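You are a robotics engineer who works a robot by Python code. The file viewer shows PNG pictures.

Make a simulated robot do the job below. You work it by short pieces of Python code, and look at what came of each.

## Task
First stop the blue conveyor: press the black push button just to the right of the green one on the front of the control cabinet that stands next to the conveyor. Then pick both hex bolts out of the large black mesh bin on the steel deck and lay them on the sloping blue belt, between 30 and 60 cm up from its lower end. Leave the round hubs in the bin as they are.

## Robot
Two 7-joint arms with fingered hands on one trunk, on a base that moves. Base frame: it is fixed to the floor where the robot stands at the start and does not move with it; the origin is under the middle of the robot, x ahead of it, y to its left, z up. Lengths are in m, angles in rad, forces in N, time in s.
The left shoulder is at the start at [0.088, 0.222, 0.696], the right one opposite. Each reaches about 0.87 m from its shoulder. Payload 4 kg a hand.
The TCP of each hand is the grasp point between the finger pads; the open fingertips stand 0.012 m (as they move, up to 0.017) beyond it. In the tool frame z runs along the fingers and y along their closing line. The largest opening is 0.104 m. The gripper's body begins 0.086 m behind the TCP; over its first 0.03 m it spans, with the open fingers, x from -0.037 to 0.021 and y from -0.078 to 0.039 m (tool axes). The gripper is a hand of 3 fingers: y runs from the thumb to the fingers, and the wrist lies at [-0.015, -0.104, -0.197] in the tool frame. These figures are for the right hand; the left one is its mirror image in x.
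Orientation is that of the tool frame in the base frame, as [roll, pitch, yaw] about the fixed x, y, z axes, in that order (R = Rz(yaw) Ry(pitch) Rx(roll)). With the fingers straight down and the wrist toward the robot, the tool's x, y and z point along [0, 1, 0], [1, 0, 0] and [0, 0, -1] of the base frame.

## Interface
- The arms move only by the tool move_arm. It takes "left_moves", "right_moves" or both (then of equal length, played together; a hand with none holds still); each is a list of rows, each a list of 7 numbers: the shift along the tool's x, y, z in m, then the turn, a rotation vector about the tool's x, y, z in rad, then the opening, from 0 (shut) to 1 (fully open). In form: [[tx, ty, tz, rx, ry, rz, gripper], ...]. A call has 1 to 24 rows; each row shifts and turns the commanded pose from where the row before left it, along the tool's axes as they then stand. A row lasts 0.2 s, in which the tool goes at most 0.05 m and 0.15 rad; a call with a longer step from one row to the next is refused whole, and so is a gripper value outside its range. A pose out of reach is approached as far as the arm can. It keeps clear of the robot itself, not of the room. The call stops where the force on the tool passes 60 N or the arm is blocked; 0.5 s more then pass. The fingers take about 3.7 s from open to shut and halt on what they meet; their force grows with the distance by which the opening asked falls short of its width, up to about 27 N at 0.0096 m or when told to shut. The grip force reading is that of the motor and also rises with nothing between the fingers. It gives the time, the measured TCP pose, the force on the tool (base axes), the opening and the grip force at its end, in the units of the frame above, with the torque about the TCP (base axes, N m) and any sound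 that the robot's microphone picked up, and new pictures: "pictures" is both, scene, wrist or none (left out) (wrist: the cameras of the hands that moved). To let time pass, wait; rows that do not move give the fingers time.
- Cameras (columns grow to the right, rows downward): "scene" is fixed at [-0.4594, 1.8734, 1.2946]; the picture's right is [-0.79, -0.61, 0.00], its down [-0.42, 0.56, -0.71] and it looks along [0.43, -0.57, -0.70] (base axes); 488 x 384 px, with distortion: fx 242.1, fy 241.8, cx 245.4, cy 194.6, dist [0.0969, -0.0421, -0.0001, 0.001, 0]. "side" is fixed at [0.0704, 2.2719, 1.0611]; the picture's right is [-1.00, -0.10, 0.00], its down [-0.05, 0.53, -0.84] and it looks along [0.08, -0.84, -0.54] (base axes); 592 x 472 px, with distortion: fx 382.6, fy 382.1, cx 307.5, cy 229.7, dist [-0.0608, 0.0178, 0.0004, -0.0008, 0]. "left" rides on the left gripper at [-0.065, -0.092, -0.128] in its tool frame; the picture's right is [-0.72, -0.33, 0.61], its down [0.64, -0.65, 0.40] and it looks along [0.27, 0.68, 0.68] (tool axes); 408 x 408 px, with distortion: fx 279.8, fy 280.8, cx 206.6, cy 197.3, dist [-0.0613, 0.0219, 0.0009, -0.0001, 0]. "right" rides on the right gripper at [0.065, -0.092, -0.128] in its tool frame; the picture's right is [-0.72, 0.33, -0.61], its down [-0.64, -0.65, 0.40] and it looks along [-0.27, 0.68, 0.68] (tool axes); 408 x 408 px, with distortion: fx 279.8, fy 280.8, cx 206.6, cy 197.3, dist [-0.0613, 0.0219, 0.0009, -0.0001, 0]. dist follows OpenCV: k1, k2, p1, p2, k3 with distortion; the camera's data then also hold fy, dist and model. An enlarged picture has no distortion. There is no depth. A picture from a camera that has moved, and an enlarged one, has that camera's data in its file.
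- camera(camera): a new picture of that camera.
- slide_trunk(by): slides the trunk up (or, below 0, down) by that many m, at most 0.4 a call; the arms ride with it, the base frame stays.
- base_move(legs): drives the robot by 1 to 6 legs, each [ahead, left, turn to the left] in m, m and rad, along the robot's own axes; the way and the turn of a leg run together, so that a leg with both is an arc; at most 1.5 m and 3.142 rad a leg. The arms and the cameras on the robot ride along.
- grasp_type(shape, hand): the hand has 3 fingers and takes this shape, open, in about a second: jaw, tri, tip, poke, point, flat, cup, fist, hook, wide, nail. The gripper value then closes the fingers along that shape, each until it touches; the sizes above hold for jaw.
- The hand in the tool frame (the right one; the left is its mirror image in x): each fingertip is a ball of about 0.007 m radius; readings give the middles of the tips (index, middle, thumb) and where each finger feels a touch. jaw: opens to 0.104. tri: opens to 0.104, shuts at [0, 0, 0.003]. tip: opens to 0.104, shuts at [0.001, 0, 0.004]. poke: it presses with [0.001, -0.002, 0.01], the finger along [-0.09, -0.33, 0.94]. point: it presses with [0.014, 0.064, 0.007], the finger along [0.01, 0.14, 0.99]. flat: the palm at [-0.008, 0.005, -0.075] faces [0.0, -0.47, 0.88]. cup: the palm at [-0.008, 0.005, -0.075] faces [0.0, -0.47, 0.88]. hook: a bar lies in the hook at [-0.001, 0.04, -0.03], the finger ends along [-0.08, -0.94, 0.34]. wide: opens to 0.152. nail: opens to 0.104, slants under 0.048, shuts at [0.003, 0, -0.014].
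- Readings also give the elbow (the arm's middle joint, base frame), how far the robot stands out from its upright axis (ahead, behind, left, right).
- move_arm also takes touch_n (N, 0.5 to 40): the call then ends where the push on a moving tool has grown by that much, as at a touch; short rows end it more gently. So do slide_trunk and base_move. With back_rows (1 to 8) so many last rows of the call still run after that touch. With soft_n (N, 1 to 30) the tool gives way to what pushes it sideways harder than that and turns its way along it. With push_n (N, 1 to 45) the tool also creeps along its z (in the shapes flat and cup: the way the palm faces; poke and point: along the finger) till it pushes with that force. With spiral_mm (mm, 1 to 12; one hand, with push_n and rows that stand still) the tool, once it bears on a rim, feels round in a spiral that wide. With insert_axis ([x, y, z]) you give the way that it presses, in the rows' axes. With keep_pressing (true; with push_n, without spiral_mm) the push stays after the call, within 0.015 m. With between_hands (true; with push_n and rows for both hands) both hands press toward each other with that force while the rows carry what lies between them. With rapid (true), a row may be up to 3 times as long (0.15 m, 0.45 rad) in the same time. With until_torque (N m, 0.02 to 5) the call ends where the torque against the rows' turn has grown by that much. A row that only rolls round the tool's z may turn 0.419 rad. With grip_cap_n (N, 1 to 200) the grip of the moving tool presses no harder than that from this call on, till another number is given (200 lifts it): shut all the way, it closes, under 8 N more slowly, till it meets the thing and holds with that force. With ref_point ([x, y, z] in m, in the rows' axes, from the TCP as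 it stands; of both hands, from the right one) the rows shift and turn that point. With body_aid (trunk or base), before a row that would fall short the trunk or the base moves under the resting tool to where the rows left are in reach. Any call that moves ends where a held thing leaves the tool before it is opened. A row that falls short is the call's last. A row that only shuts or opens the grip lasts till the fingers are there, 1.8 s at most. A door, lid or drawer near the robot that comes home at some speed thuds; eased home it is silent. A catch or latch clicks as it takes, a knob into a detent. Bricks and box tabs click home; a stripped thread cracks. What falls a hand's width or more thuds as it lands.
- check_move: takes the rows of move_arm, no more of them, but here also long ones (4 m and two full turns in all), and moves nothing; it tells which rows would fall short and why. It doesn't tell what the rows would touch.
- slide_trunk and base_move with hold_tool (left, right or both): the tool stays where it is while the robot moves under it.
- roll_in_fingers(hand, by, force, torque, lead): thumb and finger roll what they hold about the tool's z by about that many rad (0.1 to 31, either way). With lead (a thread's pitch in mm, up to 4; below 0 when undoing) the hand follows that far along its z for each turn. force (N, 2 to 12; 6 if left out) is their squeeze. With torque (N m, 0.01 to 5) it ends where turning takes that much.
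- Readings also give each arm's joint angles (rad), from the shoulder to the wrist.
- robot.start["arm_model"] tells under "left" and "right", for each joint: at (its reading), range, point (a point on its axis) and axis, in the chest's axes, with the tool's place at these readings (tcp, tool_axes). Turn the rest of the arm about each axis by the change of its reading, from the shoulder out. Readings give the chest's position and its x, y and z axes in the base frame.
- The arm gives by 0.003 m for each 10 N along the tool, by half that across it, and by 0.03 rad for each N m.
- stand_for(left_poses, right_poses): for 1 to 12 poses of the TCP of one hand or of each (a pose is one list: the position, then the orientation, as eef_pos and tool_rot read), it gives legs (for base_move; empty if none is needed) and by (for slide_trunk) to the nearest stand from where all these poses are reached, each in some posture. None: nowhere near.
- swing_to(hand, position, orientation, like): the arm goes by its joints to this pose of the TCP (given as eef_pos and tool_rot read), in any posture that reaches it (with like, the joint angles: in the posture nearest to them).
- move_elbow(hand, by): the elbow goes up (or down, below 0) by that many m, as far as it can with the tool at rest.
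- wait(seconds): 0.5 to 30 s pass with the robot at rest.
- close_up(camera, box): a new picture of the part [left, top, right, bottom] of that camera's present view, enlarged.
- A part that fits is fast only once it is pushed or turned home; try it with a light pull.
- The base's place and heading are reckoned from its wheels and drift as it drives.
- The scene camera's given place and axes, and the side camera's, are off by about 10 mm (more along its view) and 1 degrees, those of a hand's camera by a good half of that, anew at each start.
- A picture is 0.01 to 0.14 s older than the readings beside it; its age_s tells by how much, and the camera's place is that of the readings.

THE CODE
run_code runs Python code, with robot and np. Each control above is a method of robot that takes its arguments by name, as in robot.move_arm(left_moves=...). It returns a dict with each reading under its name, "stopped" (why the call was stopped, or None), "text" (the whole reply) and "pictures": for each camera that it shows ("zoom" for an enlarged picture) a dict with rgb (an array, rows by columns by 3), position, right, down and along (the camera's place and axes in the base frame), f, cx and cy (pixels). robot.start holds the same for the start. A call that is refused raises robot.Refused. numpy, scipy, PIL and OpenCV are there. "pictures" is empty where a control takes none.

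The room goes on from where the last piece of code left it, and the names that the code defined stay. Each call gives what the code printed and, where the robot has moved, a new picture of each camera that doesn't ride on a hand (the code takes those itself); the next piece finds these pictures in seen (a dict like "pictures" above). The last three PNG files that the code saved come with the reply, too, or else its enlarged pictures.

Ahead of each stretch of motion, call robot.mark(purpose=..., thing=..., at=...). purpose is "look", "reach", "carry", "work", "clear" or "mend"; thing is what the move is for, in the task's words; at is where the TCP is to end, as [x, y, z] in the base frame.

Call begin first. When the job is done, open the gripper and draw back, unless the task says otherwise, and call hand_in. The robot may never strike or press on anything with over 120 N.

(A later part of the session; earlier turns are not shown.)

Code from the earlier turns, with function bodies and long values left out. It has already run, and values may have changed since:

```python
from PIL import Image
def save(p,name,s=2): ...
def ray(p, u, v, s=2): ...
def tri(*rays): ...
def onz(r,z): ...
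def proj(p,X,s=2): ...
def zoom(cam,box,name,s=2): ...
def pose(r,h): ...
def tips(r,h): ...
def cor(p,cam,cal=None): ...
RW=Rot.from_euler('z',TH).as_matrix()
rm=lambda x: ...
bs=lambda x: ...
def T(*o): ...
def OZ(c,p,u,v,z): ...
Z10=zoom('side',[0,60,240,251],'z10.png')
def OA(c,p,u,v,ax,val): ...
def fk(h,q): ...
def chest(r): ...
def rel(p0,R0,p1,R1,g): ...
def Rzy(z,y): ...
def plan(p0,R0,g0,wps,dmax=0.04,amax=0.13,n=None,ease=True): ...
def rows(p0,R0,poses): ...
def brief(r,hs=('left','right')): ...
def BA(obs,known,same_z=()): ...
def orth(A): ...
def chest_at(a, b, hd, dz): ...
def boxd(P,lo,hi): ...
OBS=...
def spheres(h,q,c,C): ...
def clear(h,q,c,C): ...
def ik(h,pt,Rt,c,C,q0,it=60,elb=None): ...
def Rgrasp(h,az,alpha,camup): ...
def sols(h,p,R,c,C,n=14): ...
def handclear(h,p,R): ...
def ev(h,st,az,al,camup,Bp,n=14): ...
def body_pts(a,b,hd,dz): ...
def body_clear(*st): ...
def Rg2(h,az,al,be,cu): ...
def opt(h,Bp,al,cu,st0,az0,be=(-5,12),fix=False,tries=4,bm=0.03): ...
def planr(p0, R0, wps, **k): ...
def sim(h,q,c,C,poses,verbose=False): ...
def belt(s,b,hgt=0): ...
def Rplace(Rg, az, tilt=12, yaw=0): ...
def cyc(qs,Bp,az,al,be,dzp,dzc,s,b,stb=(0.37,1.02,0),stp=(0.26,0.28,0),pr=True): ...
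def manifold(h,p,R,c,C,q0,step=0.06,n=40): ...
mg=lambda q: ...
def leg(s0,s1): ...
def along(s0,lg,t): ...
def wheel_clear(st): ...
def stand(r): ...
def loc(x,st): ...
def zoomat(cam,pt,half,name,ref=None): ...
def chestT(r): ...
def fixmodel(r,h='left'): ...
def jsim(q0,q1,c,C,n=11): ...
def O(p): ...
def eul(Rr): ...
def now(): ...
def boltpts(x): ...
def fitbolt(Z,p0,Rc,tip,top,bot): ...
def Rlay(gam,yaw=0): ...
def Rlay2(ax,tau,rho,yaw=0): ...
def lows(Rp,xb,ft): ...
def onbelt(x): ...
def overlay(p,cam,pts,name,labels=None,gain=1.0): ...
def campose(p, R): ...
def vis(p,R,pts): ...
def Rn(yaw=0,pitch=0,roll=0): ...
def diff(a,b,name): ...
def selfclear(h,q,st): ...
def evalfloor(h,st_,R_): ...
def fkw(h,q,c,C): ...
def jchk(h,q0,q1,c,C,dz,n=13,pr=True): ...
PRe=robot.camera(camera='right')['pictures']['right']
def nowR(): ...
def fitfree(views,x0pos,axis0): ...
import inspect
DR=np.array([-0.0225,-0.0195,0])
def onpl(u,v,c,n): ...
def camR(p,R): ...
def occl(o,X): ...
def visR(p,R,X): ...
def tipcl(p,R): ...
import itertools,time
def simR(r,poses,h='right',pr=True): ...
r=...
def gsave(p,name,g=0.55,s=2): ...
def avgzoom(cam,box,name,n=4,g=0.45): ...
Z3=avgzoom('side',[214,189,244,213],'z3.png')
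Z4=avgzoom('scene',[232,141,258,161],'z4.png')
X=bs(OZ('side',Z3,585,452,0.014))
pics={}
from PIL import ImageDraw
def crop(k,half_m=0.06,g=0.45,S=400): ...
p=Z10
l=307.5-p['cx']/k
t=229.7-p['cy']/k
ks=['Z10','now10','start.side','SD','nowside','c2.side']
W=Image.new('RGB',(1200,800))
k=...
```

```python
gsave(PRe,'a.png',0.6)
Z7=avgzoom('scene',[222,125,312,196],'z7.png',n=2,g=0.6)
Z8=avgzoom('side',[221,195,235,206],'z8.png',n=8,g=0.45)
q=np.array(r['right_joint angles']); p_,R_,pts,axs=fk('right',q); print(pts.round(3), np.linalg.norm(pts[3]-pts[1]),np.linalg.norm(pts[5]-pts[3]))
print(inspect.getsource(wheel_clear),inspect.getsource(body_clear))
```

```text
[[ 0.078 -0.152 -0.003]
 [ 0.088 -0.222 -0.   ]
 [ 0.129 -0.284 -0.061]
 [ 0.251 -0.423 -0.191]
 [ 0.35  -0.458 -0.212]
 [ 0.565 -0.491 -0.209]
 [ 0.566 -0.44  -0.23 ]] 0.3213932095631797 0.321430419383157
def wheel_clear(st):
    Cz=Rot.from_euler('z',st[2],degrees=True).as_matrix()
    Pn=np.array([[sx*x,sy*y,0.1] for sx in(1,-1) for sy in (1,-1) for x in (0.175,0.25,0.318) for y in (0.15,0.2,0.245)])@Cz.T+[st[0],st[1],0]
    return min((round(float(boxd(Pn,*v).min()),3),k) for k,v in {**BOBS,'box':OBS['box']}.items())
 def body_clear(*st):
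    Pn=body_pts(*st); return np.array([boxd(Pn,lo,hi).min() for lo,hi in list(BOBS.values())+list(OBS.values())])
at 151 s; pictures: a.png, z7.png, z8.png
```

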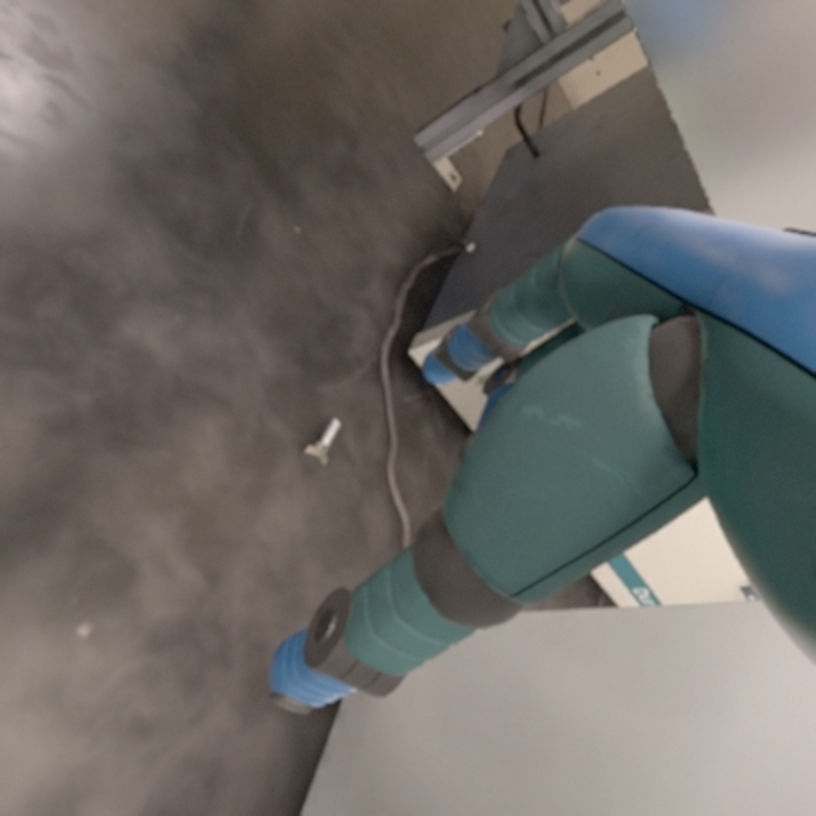

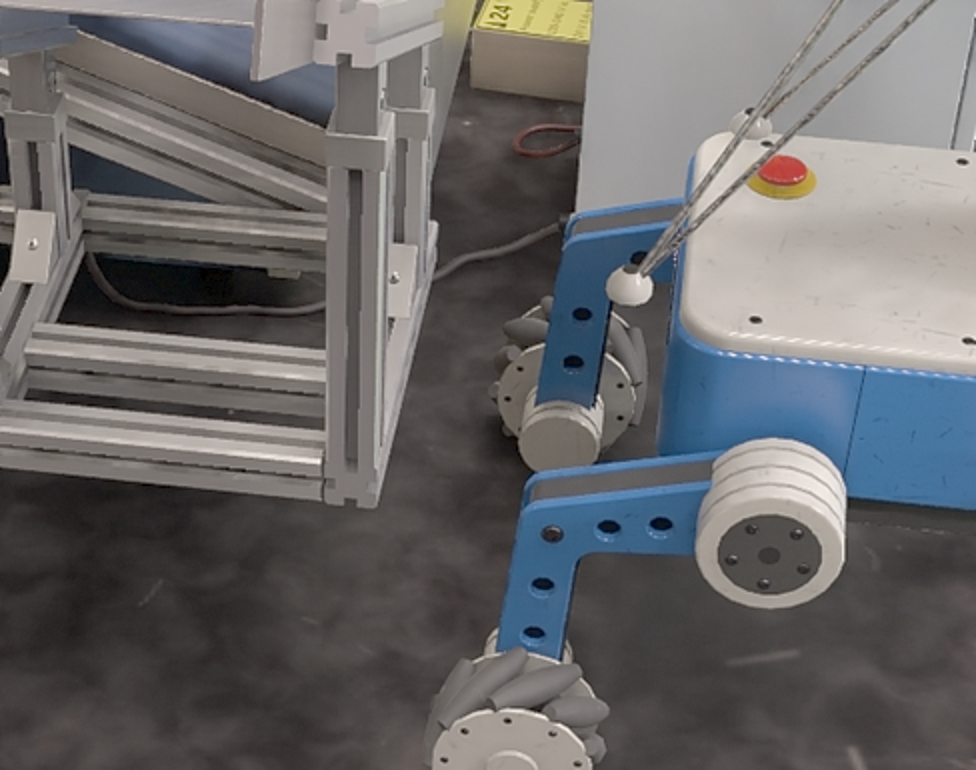

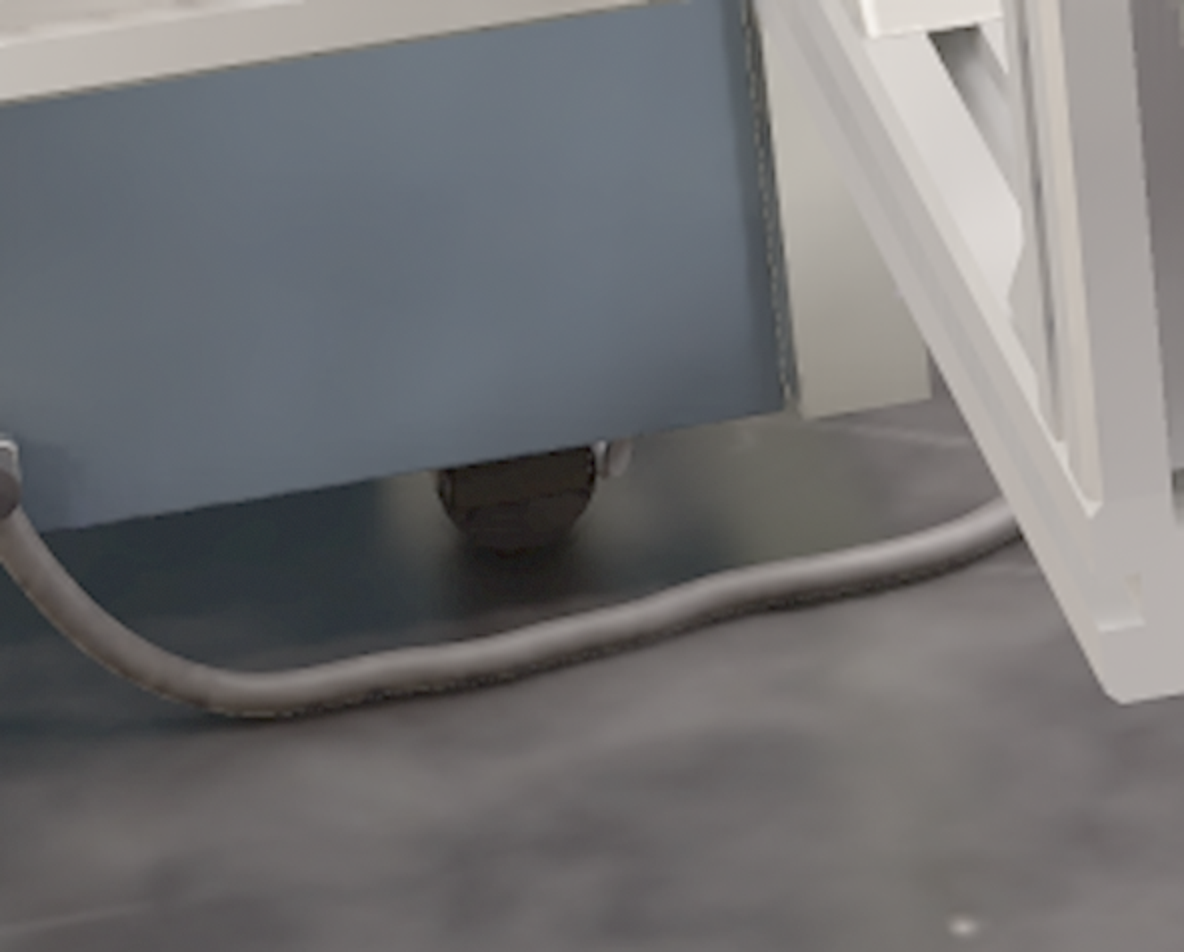

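```python
D0=np.array([-0.0206,-0.0097,0])
CAB=[OZ('right',PRe,u,v,0.013)-D0 for u,v in [(408,545),(404,515),(392,478),(392,430),(385,365),(398,320),(405,288)]]
print(np.round(CAB,3)); print('floor bolt was',OZ('right',PRe,325,440,0.015)-D0,'corner',OZ('right',PRe,408,351,0.044)-D0)
print([OZ('scene',Z7,u,v,0.013).round(3) for u,v in [(150,306),(230,309),(310,309),(440,273),(470,258),(510,248)]])
robot.mark(purpose='mend',thing='hex bolt that fell and rolled under the control cabinet',at=[float(x) for x in O([0.70,0.02,0.02])])
r=robot.grasp_type(shape='flat',hand='right'); print(r['text'])
p0,Rc,PR=nowR(); save(PR,'right.png')
Z1=zoomat('side',bs(rm(p0)-DR+[0,0,0.07]),30,'z1.png'); Z2=zoomat('scene',bs(rm(p0)-DR+[0,0,0.07]),24,'z2.png')
```

```text
[[ 0.595 -0.044  0.013]
 [ 0.616 -0.028  0.013]
 [ 0.637  0.001  0.013]
 [ 0.679  0.022  0.013]
 [ 0.732  0.061  0.013]
 [ 0.794  0.07   0.013]
 [ 0.839  0.081  0.013]]
floor bolt was [0.614  0.0825 0.015 ] corner [0.7355 0.0633 0.044 ]
[array([0.865, 0.075, 0.013]), array([0.798, 0.068, 0.013]), array([0.732, 0.057, 0.013]), array([ 0.632, -0.014,  0.013]), array([ 0.61 , -0.041,  0.013]), array([ 0.578, -0.062,  0.013])]
t: 151.7
left_eef_pos: [0.378, 0.87, 1.0551]
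left_tool_rot: [2.652, -0.001, 2.19]
left_force: [-1.0, 0.3, 0.2]
left_moment: [-0.04, -0.02, 0.05]
left_grip_width: 0.0663
left_gripper_force: 0.0
left_shape: jaw
left_fingertips: [[-0.0068, 0.0415, 0.0047], [0.0108, 0.0411, 0.0035], [-0.0008, -0.0411, 0.0033]]
left_joint angles: [1.593, 1.466, -0.707, 2.239, 1.185, -1.667, 1.222]
left_elbow: [0.0316, 0.9953, 1.0395]
right_eef_pos: [0.6475, 0.4249, 0.6091]
right_tool_rot: [2.609, -0.144, -2.768]
right_force: [-0.1, 0.5, 0.0]
right_moment: [0.0, 0.02, -0.03]
right_grip_width: 0.0959
right_gripper_force: 0.2
right_shape: flat
right_fingertips: [[0.0115, 0.094, -0.0221], [-0.0104, 0.0991, -0.0118], [0.0473, 0.0527, -0.0454]]
right_joint angles: [0.501, 0.747, -0.091, 1.035, 1.915, -1.702, -1.426]
right_elbow: [0.4428, 0.1891, 0.7249]
trunk travel left (down, up): [-0.326, 0.614]
robot x, y, heading: [0.0341, 0.457, 0.457]
stands out: [0.587, 0.324, 0.551, 0.543]
chest position: [0.023, 0.4532, 0.9145]
chest axes: [[0.8965, 0.4427, 0.0163], [-0.4427, 0.8967, 0.0003], [-0.0145, -0.0075, 0.9999]]
at 152 s; pictures: scene, side, right.png, z1.png, z2.png
```

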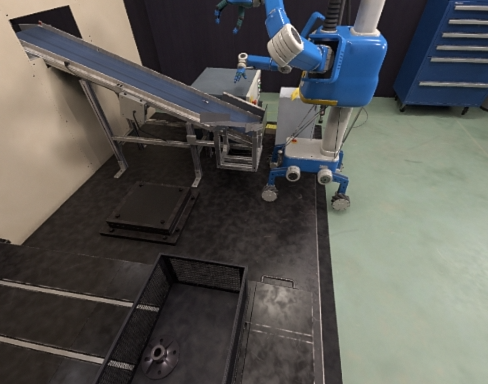

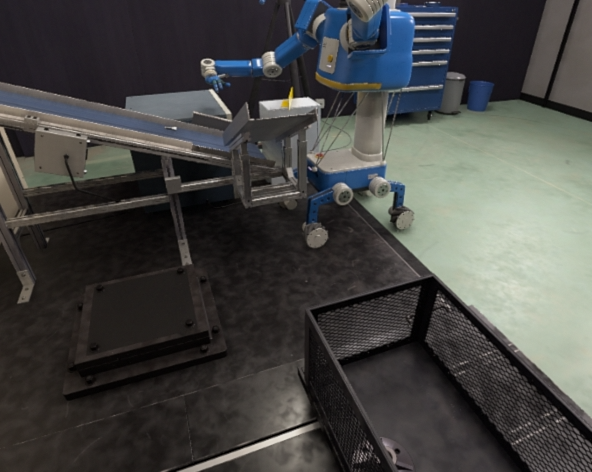

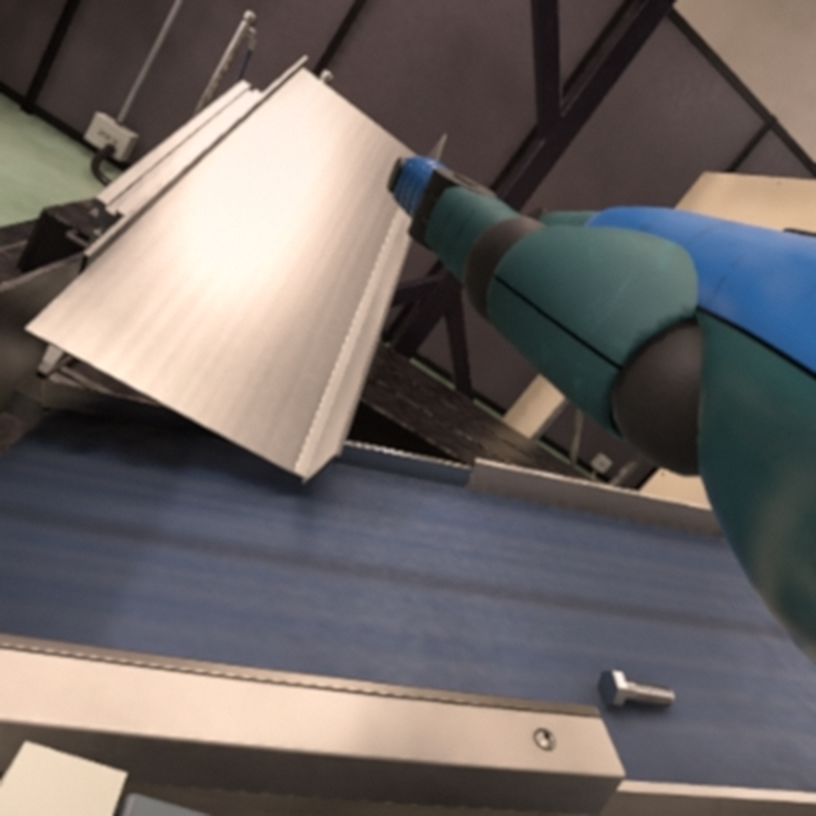

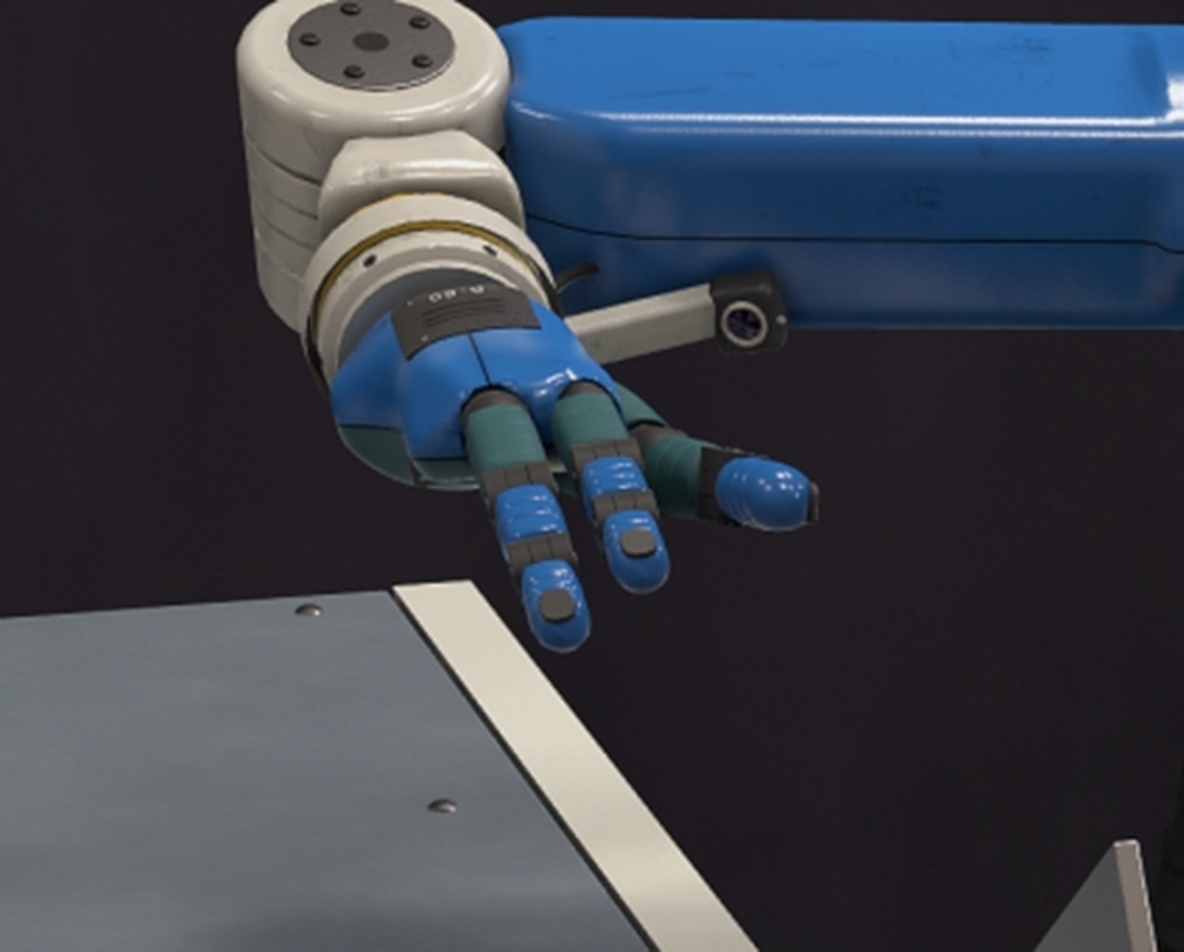

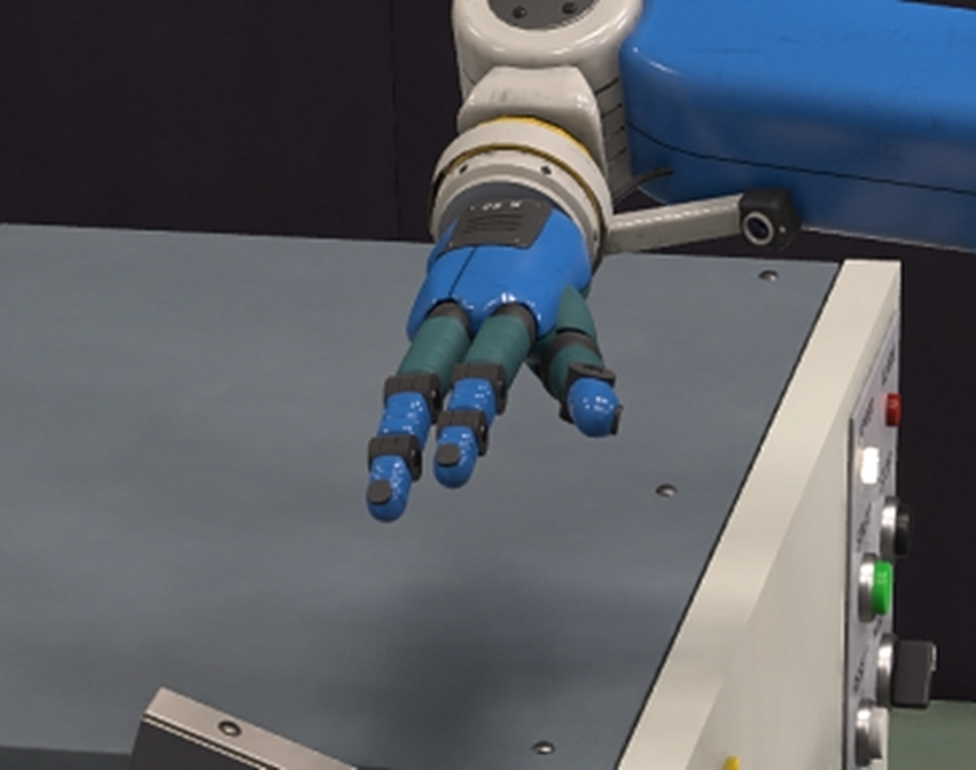

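```python
p0,Rc,PR=nowR()
Z1=zoomat('side',bs(rm(p0)-DR+[0,0,0.07]),30,'z1.png'); Z2=zoomat('scene',bs(rm(p0)-DR+[0,0,0.07]),24,'z2.png')
```

```text
at 152 s; pictures: z1.png, z2.png
```

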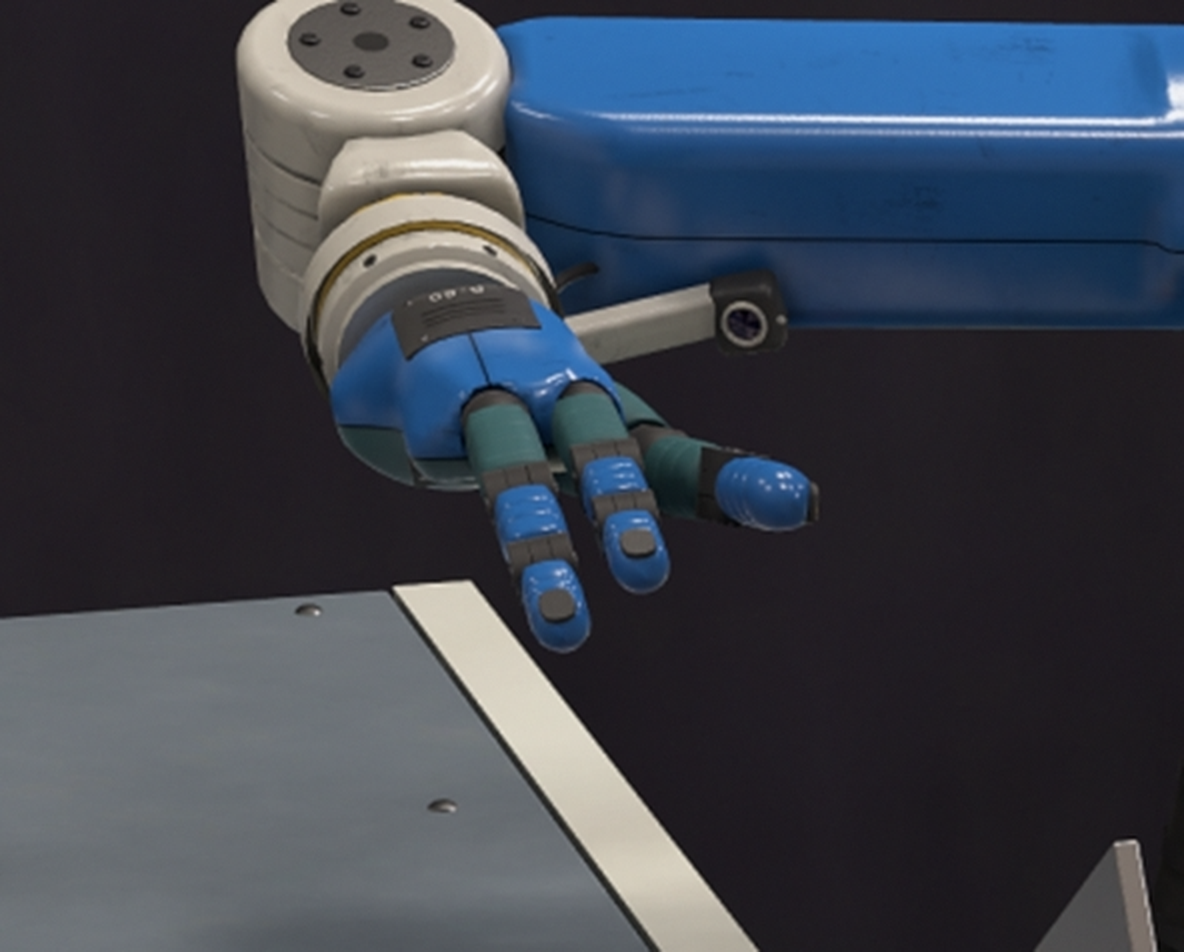

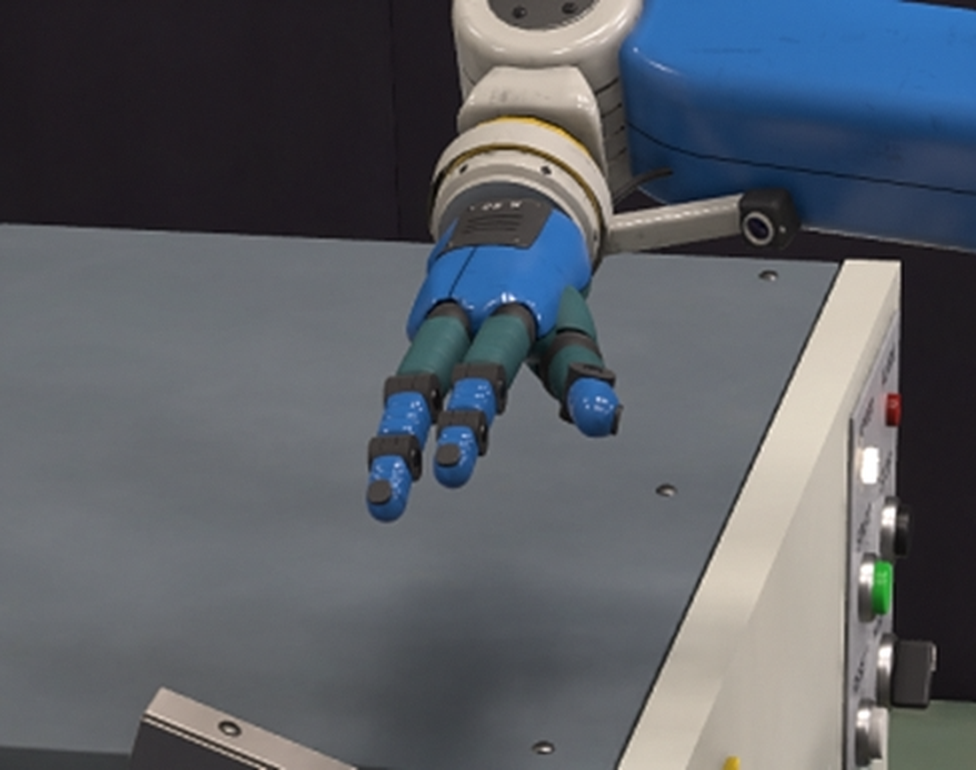

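```python
Rr=RW.T@Rc; pr_=rm(p0)-DR
for nm,(a,b) in dict(mtip=((561,622),(386,501)),itip=((639,563),(453,469)),thumb=((778,497),(596,415)),mMCPtop=((495,395),(448,308)),iMCPtop=((585,387),(514,310)),mPIPtop=((518,478),(410,384)),iPIPtop=((604,450),(477,372)),mDIPtop=((540,550),(393,445)),lens=((744,322),(759,229))).items():
    x,e=T(('side',Z1,*a),('scene',Z2,*b)); print(nm,(Rr.T@(x-pr_)).round(4),e)
MT=np.array([-0.0104,0.099,-0.012])
FL=np.array([[-0.0104,0.099,-0.012,0.008],[0.0115,0.094,-0.022,0.008],[0.047,0.053,-0.045,0.01],[-0.01,0.065,-0.045,0.011],[0.012,0.062,-0.05,0.011],[0.03,0.01,-0.07,0.014]])
OB2={k:v for k,v in OBS.items() if k not in('near','far','end','hub','cab')}
OB2['cab']=([0.74,-0.52,0.044],[1.25,0.06,0.535]); OB2['ctrl']=([0.69,-0.52,0.25],[0.75,0.04,0.52]); OB2['endpl']=([0.595,0.075,0.30],[0.63,0.46,0.487])
def clr2(h,q,c,C,hand=FL,skip=()):
    S,nm,pts=spheres(h,q,c,C); p,R=fkw(h,q,c,C)
    S=np.r_[S,np.c_[p+hand[:,:3]@R.T,hand[:,3]]]; nm=nm+['fing']*len(hand); out=[]
    keep=np.array([n not in skip for n in nm])
    for k,(lo,hi) in OB2.items():
        d=np.where(keep,boxd(S[:,:3],lo,hi)-S[:,3],9); i=d.argmin(); out.append((round(float(d[i]),3),k,nm[i]))
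    return min(out),pts
def FT(tip,yaw,pitch,roll=0): R=Rn(yaw,pitch,roll); return np.array(tip)-R@MT,R
def simF(q,st,poses,step=1):
    c,C=chest_at(*st)
    for i,(p,R) in enumerate(poses):
        q,e=ik('right',p,R,c,C,q); cl,pts=clr2('right',q,c,C)
        if i%step==0 or i==len(poses)-1: print((p+R@MT).round(3),q.round(2),round(e,4),cl,selfclear('right',q,(0,0,0,st[3])),'el',pts[3].round(2),'wr',pts[5].round(2))
    return q
qR=np.array(r['right_joint angles']); st0=(0.257,0.413,-0.3,0.225); st1=(0.16,0.47,0,0.225); st2=(0.16,0.47,0,-0.085)
for t in np.linspace(0,1,4): print(clr2('right',qR,*chest_at(*(np.array(st0)*(1-t)+t*np.array(st1))))[0])
pa,Ra=fkw('right',qR,*chest_at(*st1))
q1=simF(qR,st1,planr(pa,Ra,[FT([0.68,0.2,0.62],35,5),FT([0.53,0.13,0.47],0,-35)]),2)
for dz in np.linspace(0.225,-0.085,6): print(clr2('right',q1,*chest_at(*st1[:3],dz))[0],selfclear('right',q1,(0,0,0,dz)))
pa,Ra=fkw('right',q1,*chest_at(*st2))
q2=simF(q1,st2,planr(pa,Ra,[FT([0.69,0.02,0.035],-20,22)]),2)
pa,Ra=fkw('right',q2,*chest_at(*st2))
q3=simF(q2,st2,planr(pa,Ra,[FT([0.81,-0.045,0.02],-20,26)]),2)
```

```text
mtip [-0.0113  0.0943 -0.0143] [0.0006, 0.0006]
itip [ 0.0104  0.089  -0.0249] [0.0002, 0.0002]
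thumb [ 0.0481  0.0504 -0.047 ] [0.0004, 0.0004]
mMCPtop [-0.0107  0.0355 -0.0886] [0.0002, 0.0002]
iMCPtop [ 0.011   0.0294 -0.0882] [0.0004, 0.0004]
mPIPtop [-0.0115  0.0709 -0.0564] [0.0001, 0.0001]
iPIPtop [ 0.0102  0.0648 -0.0604] [0.0003, 0.0003]
mDIPtop [-0.0114  0.0876 -0.0335] [0.0003, 0.0003]
lens [ 0.0599 -0.0998 -0.1421] [0.0005, 0.0005]
(0.08, 'sign', 'elbow')
(0.068, 'sign', 'elbow')
(0.063, 'sign', 'elbow')
(0.066, 'sign', 'elbow')
[0.724 0.247 0.647] [ 0.44  0.77 -0.07  1.14  1.91 -1.64 -1.36] 0.0 (0.061, 'sign', 'elbow') (0.135, 'torso', 'upper') el [0.39 0.04 0.72] wr [ 0.7  -0.02  0.71]
[0.719 0.239 0.641] [ 0.23  0.85 -0.01  1.49  1.82 -1.4  -1.1 ] 0.0 (0.078, 'sign', 'elbow') (0.152, 'torso', 'upper') el [0.32 0.01 0.71] wr [ 0.64 -0.01  0.74]
[0.708 0.227 0.633] [ 0.03  0.92  0.05  1.79  1.66 -1.2  -0.82] 0.0 (0.103, 'sign', 'fore') (0.167, 'torso', 'upper') el [ 0.27 -0.01  0.72] wr [0.58 0.02 0.76]
[0.692 0.211 0.625] [-0.14  0.99  0.09  2.04  1.41 -1.05 -0.47] 0.0001 (0.127, 'sign', 'fore') (0.177, 'torso', 'upper') el [ 0.22 -0.02  0.74] wr [0.53 0.05 0.78]
[0.67  0.193 0.61 ] [-0.23  1.05  0.1   2.21  1.16 -1.09 -0.11] 0.0 (0.122, 'endpl', 'fing') (0.176, 'torso', 'cam') el [ 0.2  -0.03  0.75] wr [0.5  0.08 0.79]
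[0.638 0.174 0.577] [-0.24  1.08  0.06  2.27  1.07 -1.25  0.16] 0.0 (0.082, 'endpl', 'fing') (0.156, 'torso', 'cam') el [ 0.2  -0.04  0.76] wr [0.49 0.1  0.8 ]
[0.596 0.155 0.532] [-0.25  1.09 -0.02  2.29  0.99 -1.4   0.37] 0.0 (0.037, 'endpl', 'fing') (0.14, 'torso', 'cam') el [ 0.2  -0.04  0.76] wr [0.48 0.11 0.78]
[0.544 0.135 0.483] [-0.26  1.07 -0.11  2.28  0.93 -1.52  0.54] 0.0 (0.043, 'endpl', 'fing') (0.127, 'torso', 'cam') el [ 0.19 -0.03  0.76] wr [0.47 0.12 0.75]
[0.53 0.13 0.47] [-0.27  1.06 -0.13  2.27  0.92 -1.55  0.58] 0.0 (0.055, 'endpl', 'fing') (0.125, 'torso', 'cam') el [ 0.19 -0.03  0.75] wr [0.47 0.13 0.74]
(0.055, 'endpl', 'fing') (0.125, 'torso', 'cam')
(0.052, 'sign', 'flange') (0.125, 'torso', 'cam')
(0.009, 'sign', 'fore') (0.125, 'torso', 'cam')
(-0.005, 'sign', 'fore') (0.125, 'torso', 'cam')
(-0.028, 'box', 'elbow') (0.116, 'legR', 'knuck')
(-0.048, 'box', 'elbow') (0.08, 'legR', 'cam')
[0.542 0.124 0.153] [-0.29  1.04 -0.14  2.25  0.85 -1.49  0.58] 0.0 (-0.043, 'box', 'elbow') (0.073, 'legR', 'cam') el [ 0.18 -0.03  0.44] wr [0.47 0.12 0.42]
[0.585 0.098 0.125] [-0.34  0.94 -0.17  2.15  0.59 -1.24  0.59] 0.0 (-0.022, 'box', 'elbow') (0.057, 'legR', 'cam') el [ 0.16 -0.01  0.42] wr [0.45 0.11 0.37]
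[0.623 0.072 0.098] [-0.37  0.8  -0.2   2.    0.31 -0.96  0.64] 0.0 (0.004, 'box', 'elbow') (0.067, 'legR', 'cam') el [0.15 0.02 0.39] wr [0.45 0.11 0.31]
[0.656 0.048 0.071] [-0.35  0.61 -0.18  1.77  0.01 -0.66  0.71] 0.0001 (0.039, 'box', 'elbow') (0.033, 'whR', 'cam') el [0.14 0.07 0.35] wr [0.44 0.11 0.23]
[0.684 0.025 0.042] [-0.27  0.32 -0.01  1.44 -0.37 -0.27  0.81] 0.0 (0.048, 'cab', 'fing') (0.036, 'whR', 'cam') el [0.16 0.15 0.3 ] wr [0.44 0.1  0.15]
[0.69  0.02  0.035] [-0.23  0.22  0.1   1.34 -0.48 -0.15  0.81] 0.0001 (0.042, 'cab', 'fing') (0.017, 'legR', 'elbow') el [0.18 0.18 0.29] wr [0.45 0.1  0.13]
[0.705 0.012 0.033] [-0.18  0.22  0.12  1.27 -0.49 -0.12  0.81] 0.0 (0.028, 'cab', 'fing') (0.012, 'legR', 'elbow') el [0.19 0.17 0.29] wr [0.46 0.1  0.13]
[ 0.765 -0.021  0.026] [ 0.05  0.23  0.24  0.95 -0.54  0.02  0.78] 0.0 (0.001, 'cab', 'fing') (0.015, 'legR', 'elbow') el [0.27 0.17 0.29] wr [0.52 0.06 0.11]
[ 0.81  -0.045  0.02 ] [ 0.32  0.25  0.5   0.52 -0.6   0.24  0.61] 0.0 (-0.016, 'cab', 'knuck') (0.026, 'legR', 'elbow') el [0.36 0.16 0.32] wr [0.56 0.04 0.1 ]
at 152 s; pictures: none, as the robot has not moved
```

```python
KEY=[FT([0.69,0.02,0.035],-20,22),FT([0.80,-0.04,0.02],-20,26),FT([0.795,0.04,0.02],-5,26)]
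res=[]
for a,b,hd in itertools.product([0.14,0.18,0.22],[0.45,0.49,0.53],[-10,0,10,20]):
    st=(a,b,hd,-0.085); c,C=chest_at(*st); sc=[]
    for p,R in KEY:
        best=(-1,)
        for q in manifold('right',p,R,c,C,q3,step=0.08,n=10):
            cl=clr2('right',q,c,C,skip=('fing','knuck','palm'))[0]; s=selfclear('right',q,st)
            best=max(best,(min(cl[0],s[0]),round(q[3],2),tuple(q.round(2))))
        sc.append(best)
    if min(s[0] for s in sc)>0: res.append((min(s[0] for s in sc),st,[s[:2] for s in sc],sc))
res.sort(key=lambda x:-x[0])
for x in res[:16]: print(x[1],[(float(a),float(b)) for a,b in x[2]],np.array(x[3][0][2]))
```

```text
(0.22, 0.53, 10, -0.085) [(0.054, 1.36), (0.031, 0.77), (0.038, 0.88)] [-0.48  0.3   0.25  1.36  0.52  0.02 -0.02]
(0.14, 0.45, 20, -0.085) [(0.052, 1.4), (0.029, 0.82), (0.036, 0.92)] [-0.47  0.3   0.17  1.4  -1.09 -0.25  1.7 ]
(0.14, 0.49, 20, -0.085) [(0.068, 1.33), (0.029, 0.65), (0.039, 0.79)] [-0.48  0.5   0.03  1.33 -1.22 -0.31  2.06]
(0.18, 0.49, 10, -0.085) [(0.068, 1.38), (0.029, 0.78), (0.037, 0.89)] [-0.43  0.45 -0.02  1.38 -1.17 -0.26  1.86]
(0.18, 0.53, 20, -0.085) [(0.048, 1.3), (0.029, 0.61), (0.039, 0.77)] [-0.51  0.27  0.41  1.3  -0.07  0.04  0.6 ]
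(0.18, 0.53, 10, -0.085) [(0.068, 1.3), (0.028, 0.57), (0.038, 0.74)] [-0.4   0.38  0.18  1.3  -1.25 -0.07  1.82]
(0.22, 0.53, 0, -0.085) [(0.068, 1.34), (0.028, 0.69), (0.038, 0.82)] [-0.32  0.65 -0.29  1.34 -1.25 -0.32  2.11]
(0.14, 0.49, 10, -0.085) [(0.068, 1.31), (0.026, 0.56), (0.037, 0.73)] [-0.33  0.49 -0.07  1.31 -1.05 -0.29  1.8 ]
(0.22, 0.49, 0, -0.085) [(0.055, 1.42), (0.024, 0.85), (0.036, 0.95)] [-0.36  0.54 -0.23  1.42 -1.15 -0.32  1.87]
(0.14, 0.45, 10, -0.085) [(0.063, 1.38), (0.023, 0.74), (0.033, 0.86)] [-0.34  0.35  0.01  1.38 -0.97 -0.29  1.54]
(0.18, 0.49, 0, -0.085) [(0.055, 1.35), (0.023, 0.66), (0.034, 0.8)] [-0.25  0.54 -0.26  1.35 -1.04 -0.33  1.79]
(0.18, 0.53, 0, -0.085) [(0.068, 1.27), (0.023, 0.39), (0.036, 0.63)] [-0.23  0.61 -0.26  1.27 -1.14 -0.27  1.96]
(0.22, 0.53, -10, -0.085) [(0.044, 1.3), (0.023, 0.49), (0.034, 0.68)] [-0.05  0.77 -0.68  1.3  -1.1  -0.43  2.12]
(0.14, 0.53, 20, -0.085) [(0.06, 1.24), (0.02, 0.18), (0.036, 0.58)] [-0.42  0.31  0.4   1.24  0.57  0.01 -0.03]
(0.18, 0.49, -10, -0.085) [(0.036, 1.28), (0.02, 0.38), (0.028, 0.63)] [-0.04  0.59 -0.52  1.28 -0.96 -0.38  1.78]
(0.14, 0.45, 0, -0.085) [(0.036, 1.32), (0.015, 0.56), (0.028, 0.73)] [-0.16  0.45 -0.26  1.32 -0.93 -0.38  1.6 ]
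at 152 s; pictures: none, as the robot has not moved
```

```python
st1=(0.18,0.49,10,0.225); st2=(0.18,0.49,10,-0.085)
for t in np.linspace(0,1,4): print(clr2('right',qR,*chest_at(*(np.array(st0)*(1-t)+t*np.array(st1))))[0])
c,C=chest_at(*st1); res=[]
for tip,yaw,pit in itertools.product([[0.53,0.12,0.52],[0.53,0.15,0.55],[0.54,0.12,0.56],[0.52,0.15,0.5]],[-15,0],[-35,-20,-5]):
    p,R=FT(tip,yaw,pit)
    for q in manifold('right',p,R,c,C,q1,step=0.08,n=14):
        w1=min(clr2('right',qR+(q-qR)*t,c,C)[0] for t in np.linspace(0,1,11))
        w2=min(min(clr2('right',q,*chest_at(*st1[:3],dz))[0],selfclear('right',q,(0,0,0,dz))) for dz in np.linspace(0.225,-0.085,6))
        res.append((min(w1[0],w2[0]),tip,yaw,pit,w1,w2,q))
res.sort(key=lambda x:-x[0])
for x in res[:14]: print(x[:6],x[6].round(2))
print(wheel_clear(st1), body_clear(*st2).min())
qL=np.array(r['left_joint angles']); print(fkw('left',qL,*chest_at(*st2))[0],clear('left',qL,*chest_at(*st2)))
```

```text
(0.08, 'sign', 'elbow')
(0.079, 'sign', 'elbow')
(0.088, 'sign', 'elbow')
(0.091, 'chF2', 'fing')
(0.006, [0.54, 0.12, 0.56], 0, -35, (0.037, 'endpl', 'fing'), (0.006, 'sign', 'fore')) [-0.55  0.73  0.56  2.44  1.02 -1.94  0.32]
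(-0.0, [0.53, 0.12, 0.52], 0, -35, (-0.0, 'endpl', 'fing'), (0.015, 'sign', 'fore')) [-0.55  0.56  0.51  2.41  0.83 -1.93  0.16]
(-0.001, [0.54, 0.12, 0.56], -15, -35, (0.032, 'endpl', 'fing'), (-0.001, 'box', 'elbow')) [-0.55  0.76  0.52  2.47  1.01 -1.93  0.65]
(-0.002, [0.53, 0.12, 0.52], 0, -35, (-0.002, 'endpl', 'fing'), (0.01, 'sign', 'fore')) [-0.6   0.65  0.49  2.41  0.89 -1.86  0.23]
(-0.004, [0.53, 0.12, 0.52], 0, -35, (-0.004, 'endpl', 'fing'), (0.006, 'sign', 'fore')) [-0.65  0.74  0.46  2.41  0.94 -1.77  0.3 ]
(-0.004, [0.53, 0.15, 0.55], 0, -35, (0.035, 'endpl', 'fing'), (-0.004, 'sign', 'fore')) [-0.98  1.36  0.51  2.49  1.21 -1.29  0.72]
(-0.005, [0.53, 0.12, 0.52], 0, -35, (-0.005, 'endpl', 'fing'), (0.002, 'box', 'elbow')) [-0.7   0.83  0.45  2.4   0.99 -1.69  0.36]
(-0.006, [0.52, 0.15, 0.5], -15, -35, (-0.006, 'endpl', 'fing'), (-0.006, 'sign', 'fore')) [-0.92  1.56  0.19  2.46  1.04 -1.05  1.19]
(-0.007, [0.53, 0.12, 0.52], -15, -35, (-0.007, 'endpl', 'fing'), (0.027, 'sign', 'fore')) [-0.55  0.58  0.46  2.44  0.81 -1.93  0.49]
(-0.007, [0.53, 0.15, 0.55], 0, -35, (0.04, 'endpl', 'fing'), (-0.007, 'sign', 'fore')) [-1.07  1.44  0.55  2.48  1.23 -1.2   0.75]
(-0.007, [0.54, 0.12, 0.56], 0, -35, (0.036, 'endpl', 'fing'), (-0.007, 'box', 'elbow')) [-0.61  0.82  0.55  2.44  1.07 -1.85  0.37]
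(-0.008, [0.53, 0.12, 0.52], -15, -35, (-0.008, 'endpl', 'fing'), (0.022, 'sign', 'fore')) [-0.6   0.67  0.44  2.44  0.87 -1.85  0.56]
(-0.008, [0.52, 0.15, 0.5], 0, -35, (-0.007, 'endpl', 'fing'), (-0.008, 'sign', 'fore')) [-1.    1.52  0.28  2.43  1.07 -1.04  0.84]
(-0.009, [0.53, 0.12, 0.52], -15, -35, (-0.009, 'endpl', 'fing'), (0.009, 'box', 'elbow')) [-0.64  0.77  0.42  2.44  0.93 -1.77  0.63]
(0.298, 'box') 0.17349320948276084
[0.6398 0.7964 0.7253] ((0.036, 'chN13', 'knuck'), array([0.3272, 1.0114, 0.7256]))
at 152 s; pictures: none, as the robot has not moved
```

```python
stF=(0.18,0.49,10,-0.085)
pF,RF=FT([0.68,0.025,0.045],-20,22); cF,CF=chest_at(*stF)
for sb in [(0.0,0.55,10),(-0.05,0.55,10),(-0.05,0.58,5),(-0.08,0.55,10)]:
    st1=(*sb,0.225); c,C=chest_at(*st1); res=[]
    w0=min(clr2('right',qR,*chest_at(*(np.array(st0)*(1-t)+t*np.array(st1))))[0] for t in np.linspace(0,1,8))
    for seed in ([-0.43,0.45,-0.02,1.38,-1.17,-0.26,1.86],[-0.43,0.45,-0.02,1.38,1.97,0.26,-1.28],[-0.45,0.3,0.25,1.36,0.5,0.02,0]):
        for q in manifold('right',pF,RF,cF,CF,np.array(seed),step=0.08,n=10):
            w1=min(min(clr2('right',qR+(q-qR)*t,c,C)[0],selfclear('right',qR+(q-qR)*t,st1)) for t in np.linspace(0,1,11))
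            w2=min(min(clr2('right',q,*chest_at(*sb,dz))[0],selfclear('right',q,(0,0,0,dz))) for dz in np.linspace(0.225,-0.085,5))
            w3=min(clr2('right',q,*chest_at(*(np.array([*sb,-0.085])*(1-t)+t*np.array(stF))))[0] for t in np.linspace(0,1,5))
            res.append((min(w1[0],w2[0],w3[0]+0.02),w1,w2,w3,q))
    res.sort(key=lambda x:-x[0]); print(sb,w0)
    for x in res[:5]: print('  ',x[1:4],x[4].round(2))
```

```text
(0.0, 0.55, 10) (0.066, 'sign', 'elbow')
   ((-0.004, 'endpl', 'knuck'), (0.053, 'box', 'elbow'), (-0.014, 'box', 'elbow')) [-0.09  1.07 -1.06  1.47 -0.87 -0.91  2.49]
   ((-0.005, 'endpl', 'knuck'), (0.071, 'box', 'elbow'), (-0.013, 'box', 'elbow')) [-0.22  1.   -0.83  1.47 -0.94 -0.81  2.39]
   ((-0.005, 'endpl', 'knuck'), (0.06, 'box', 'elbow'), (-0.014, 'box', 'elbow')) [-0.16  1.04 -0.94  1.47 -0.91 -0.86  2.44]
   ((-0.006, 'endpl', 'fing'), (0.086, 'box', 'elbow'), (-0.009, 'box', 'elbow')) [-0.28  0.95 -0.72  1.46 -0.98 -0.75  2.33]
   ((-0.008, 'endpl', 'fing'), (0.087, 'endpl', 'fing'), (-0.003, 'box', 'elbow')) [-0.33  0.89 -0.61  1.46 -1.01 -0.69  2.28]
(-0.05, 0.55, 10) (0.065, 'sign', 'elbow')
   ((0.026, 'box', 'fing'), (0.1, 'whR', 'cam'), (0.015, 'box', 'elbow')) [-0.41  0.76 -0.4   1.46 -1.07 -0.56  2.15]
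   ((0.025, 'bar0', 'fing'), (0.1, 'whR', 'cam'), (0.027, 'box', 'elbow')) [-0.44  0.69 -0.3   1.45 -1.1  -0.49  2.08]
   ((0.022, 'bar0', 'fing'), (0.1, 'whR', 'cam'), (0.041, 'box', 'elbow')) [-0.45  0.61 -0.21  1.45 -1.11 -0.43  2.  ]
   ((0.02, 'box', 'fing'), (0.1, 'whR', 'cam'), (0.004, 'box', 'elbow')) [-0.37  0.83 -0.5   1.46 -1.04 -0.63  2.21]
   ((0.019, 'bar0', 'fing'), (0.096, 'torso', 'upper'), (0.052, 'cab', 'fing')) [-0.47  0.54 -0.12  1.45 -1.12 -0.36  1.91]
(-0.05, 0.58, 5) (0.065, 'sign', 'elbow')
   ((0.037, 'endpl', 'fing'), (0.084, 'torso', 'upper'), (0.052, 'cab', 'fing')) [-0.47  0.47 -0.04  1.45 -1.1  -0.3   1.82]
   ((0.035, 'box', 'fing'), (0.096, 'torso', 'upper'), (0.052, 'cab', 'fing')) [-0.47  0.54 -0.12  1.45 -1.12 -0.36  1.91]
   ((0.032, 'endpl', 'fing'), (0.073, 'torso', 'upper'), (0.052, 'cab', 'fing')) [-0.47  0.41  0.03  1.45 -1.07 -0.24  1.71]
   ((0.028, 'endpl', 'fing'), (0.063, 'torso', 'upper'), (0.052, 'cab', 'fing')) [-0.47  0.36  0.08  1.45 -1.01 -0.2   1.59]
   ((0.026, 'box', 'fing'), (0.098, 'box', 'fing'), (0.041, 'box', 'elbow')) [-0.45  0.61 -0.21  1.45 -1.11 -0.43  2.  ]
(-0.08, 0.55, 10) (0.065, 'sign', 'elbow')
   ((0.044, 'bar0', 'fing'), (0.096, 'torso', 'upper'), (0.052, 'cab', 'fing')) [-0.47  0.54 -0.12  1.45 -1.12 -0.36  1.91]
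   ((0.042, 'box', 'fing'), (0.1, 'whR', 'cam'), (0.041, 'box', 'elbow')) [-0.45  0.61 -0.21  1.45 -1.11 -0.43  2.  ]
   ((0.041, 'bar0', 'fing'), (0.084, 'torso', 'upper'), (0.052, 'cab', 'fing')) [-0.47  0.47 -0.04  1.45 -1.1  -0.3   1.82]
   ((0.039, 'bar0', 'fing'), (0.073, 'torso', 'upper'), (0.052, 'cab', 'fing')) [-0.47  0.41  0.03  1.45 -1.07 -0.24  1.71]
   ((0.036, 'bar0', 'fing'), (0.063, 'torso', 'upper'), (0.052, 'cab', 'fing')) [-0.47  0.36  0.08  1.45 -1.01 -0.2   1.59]
at 152 s; pictures: none, as the robot has not moved
```

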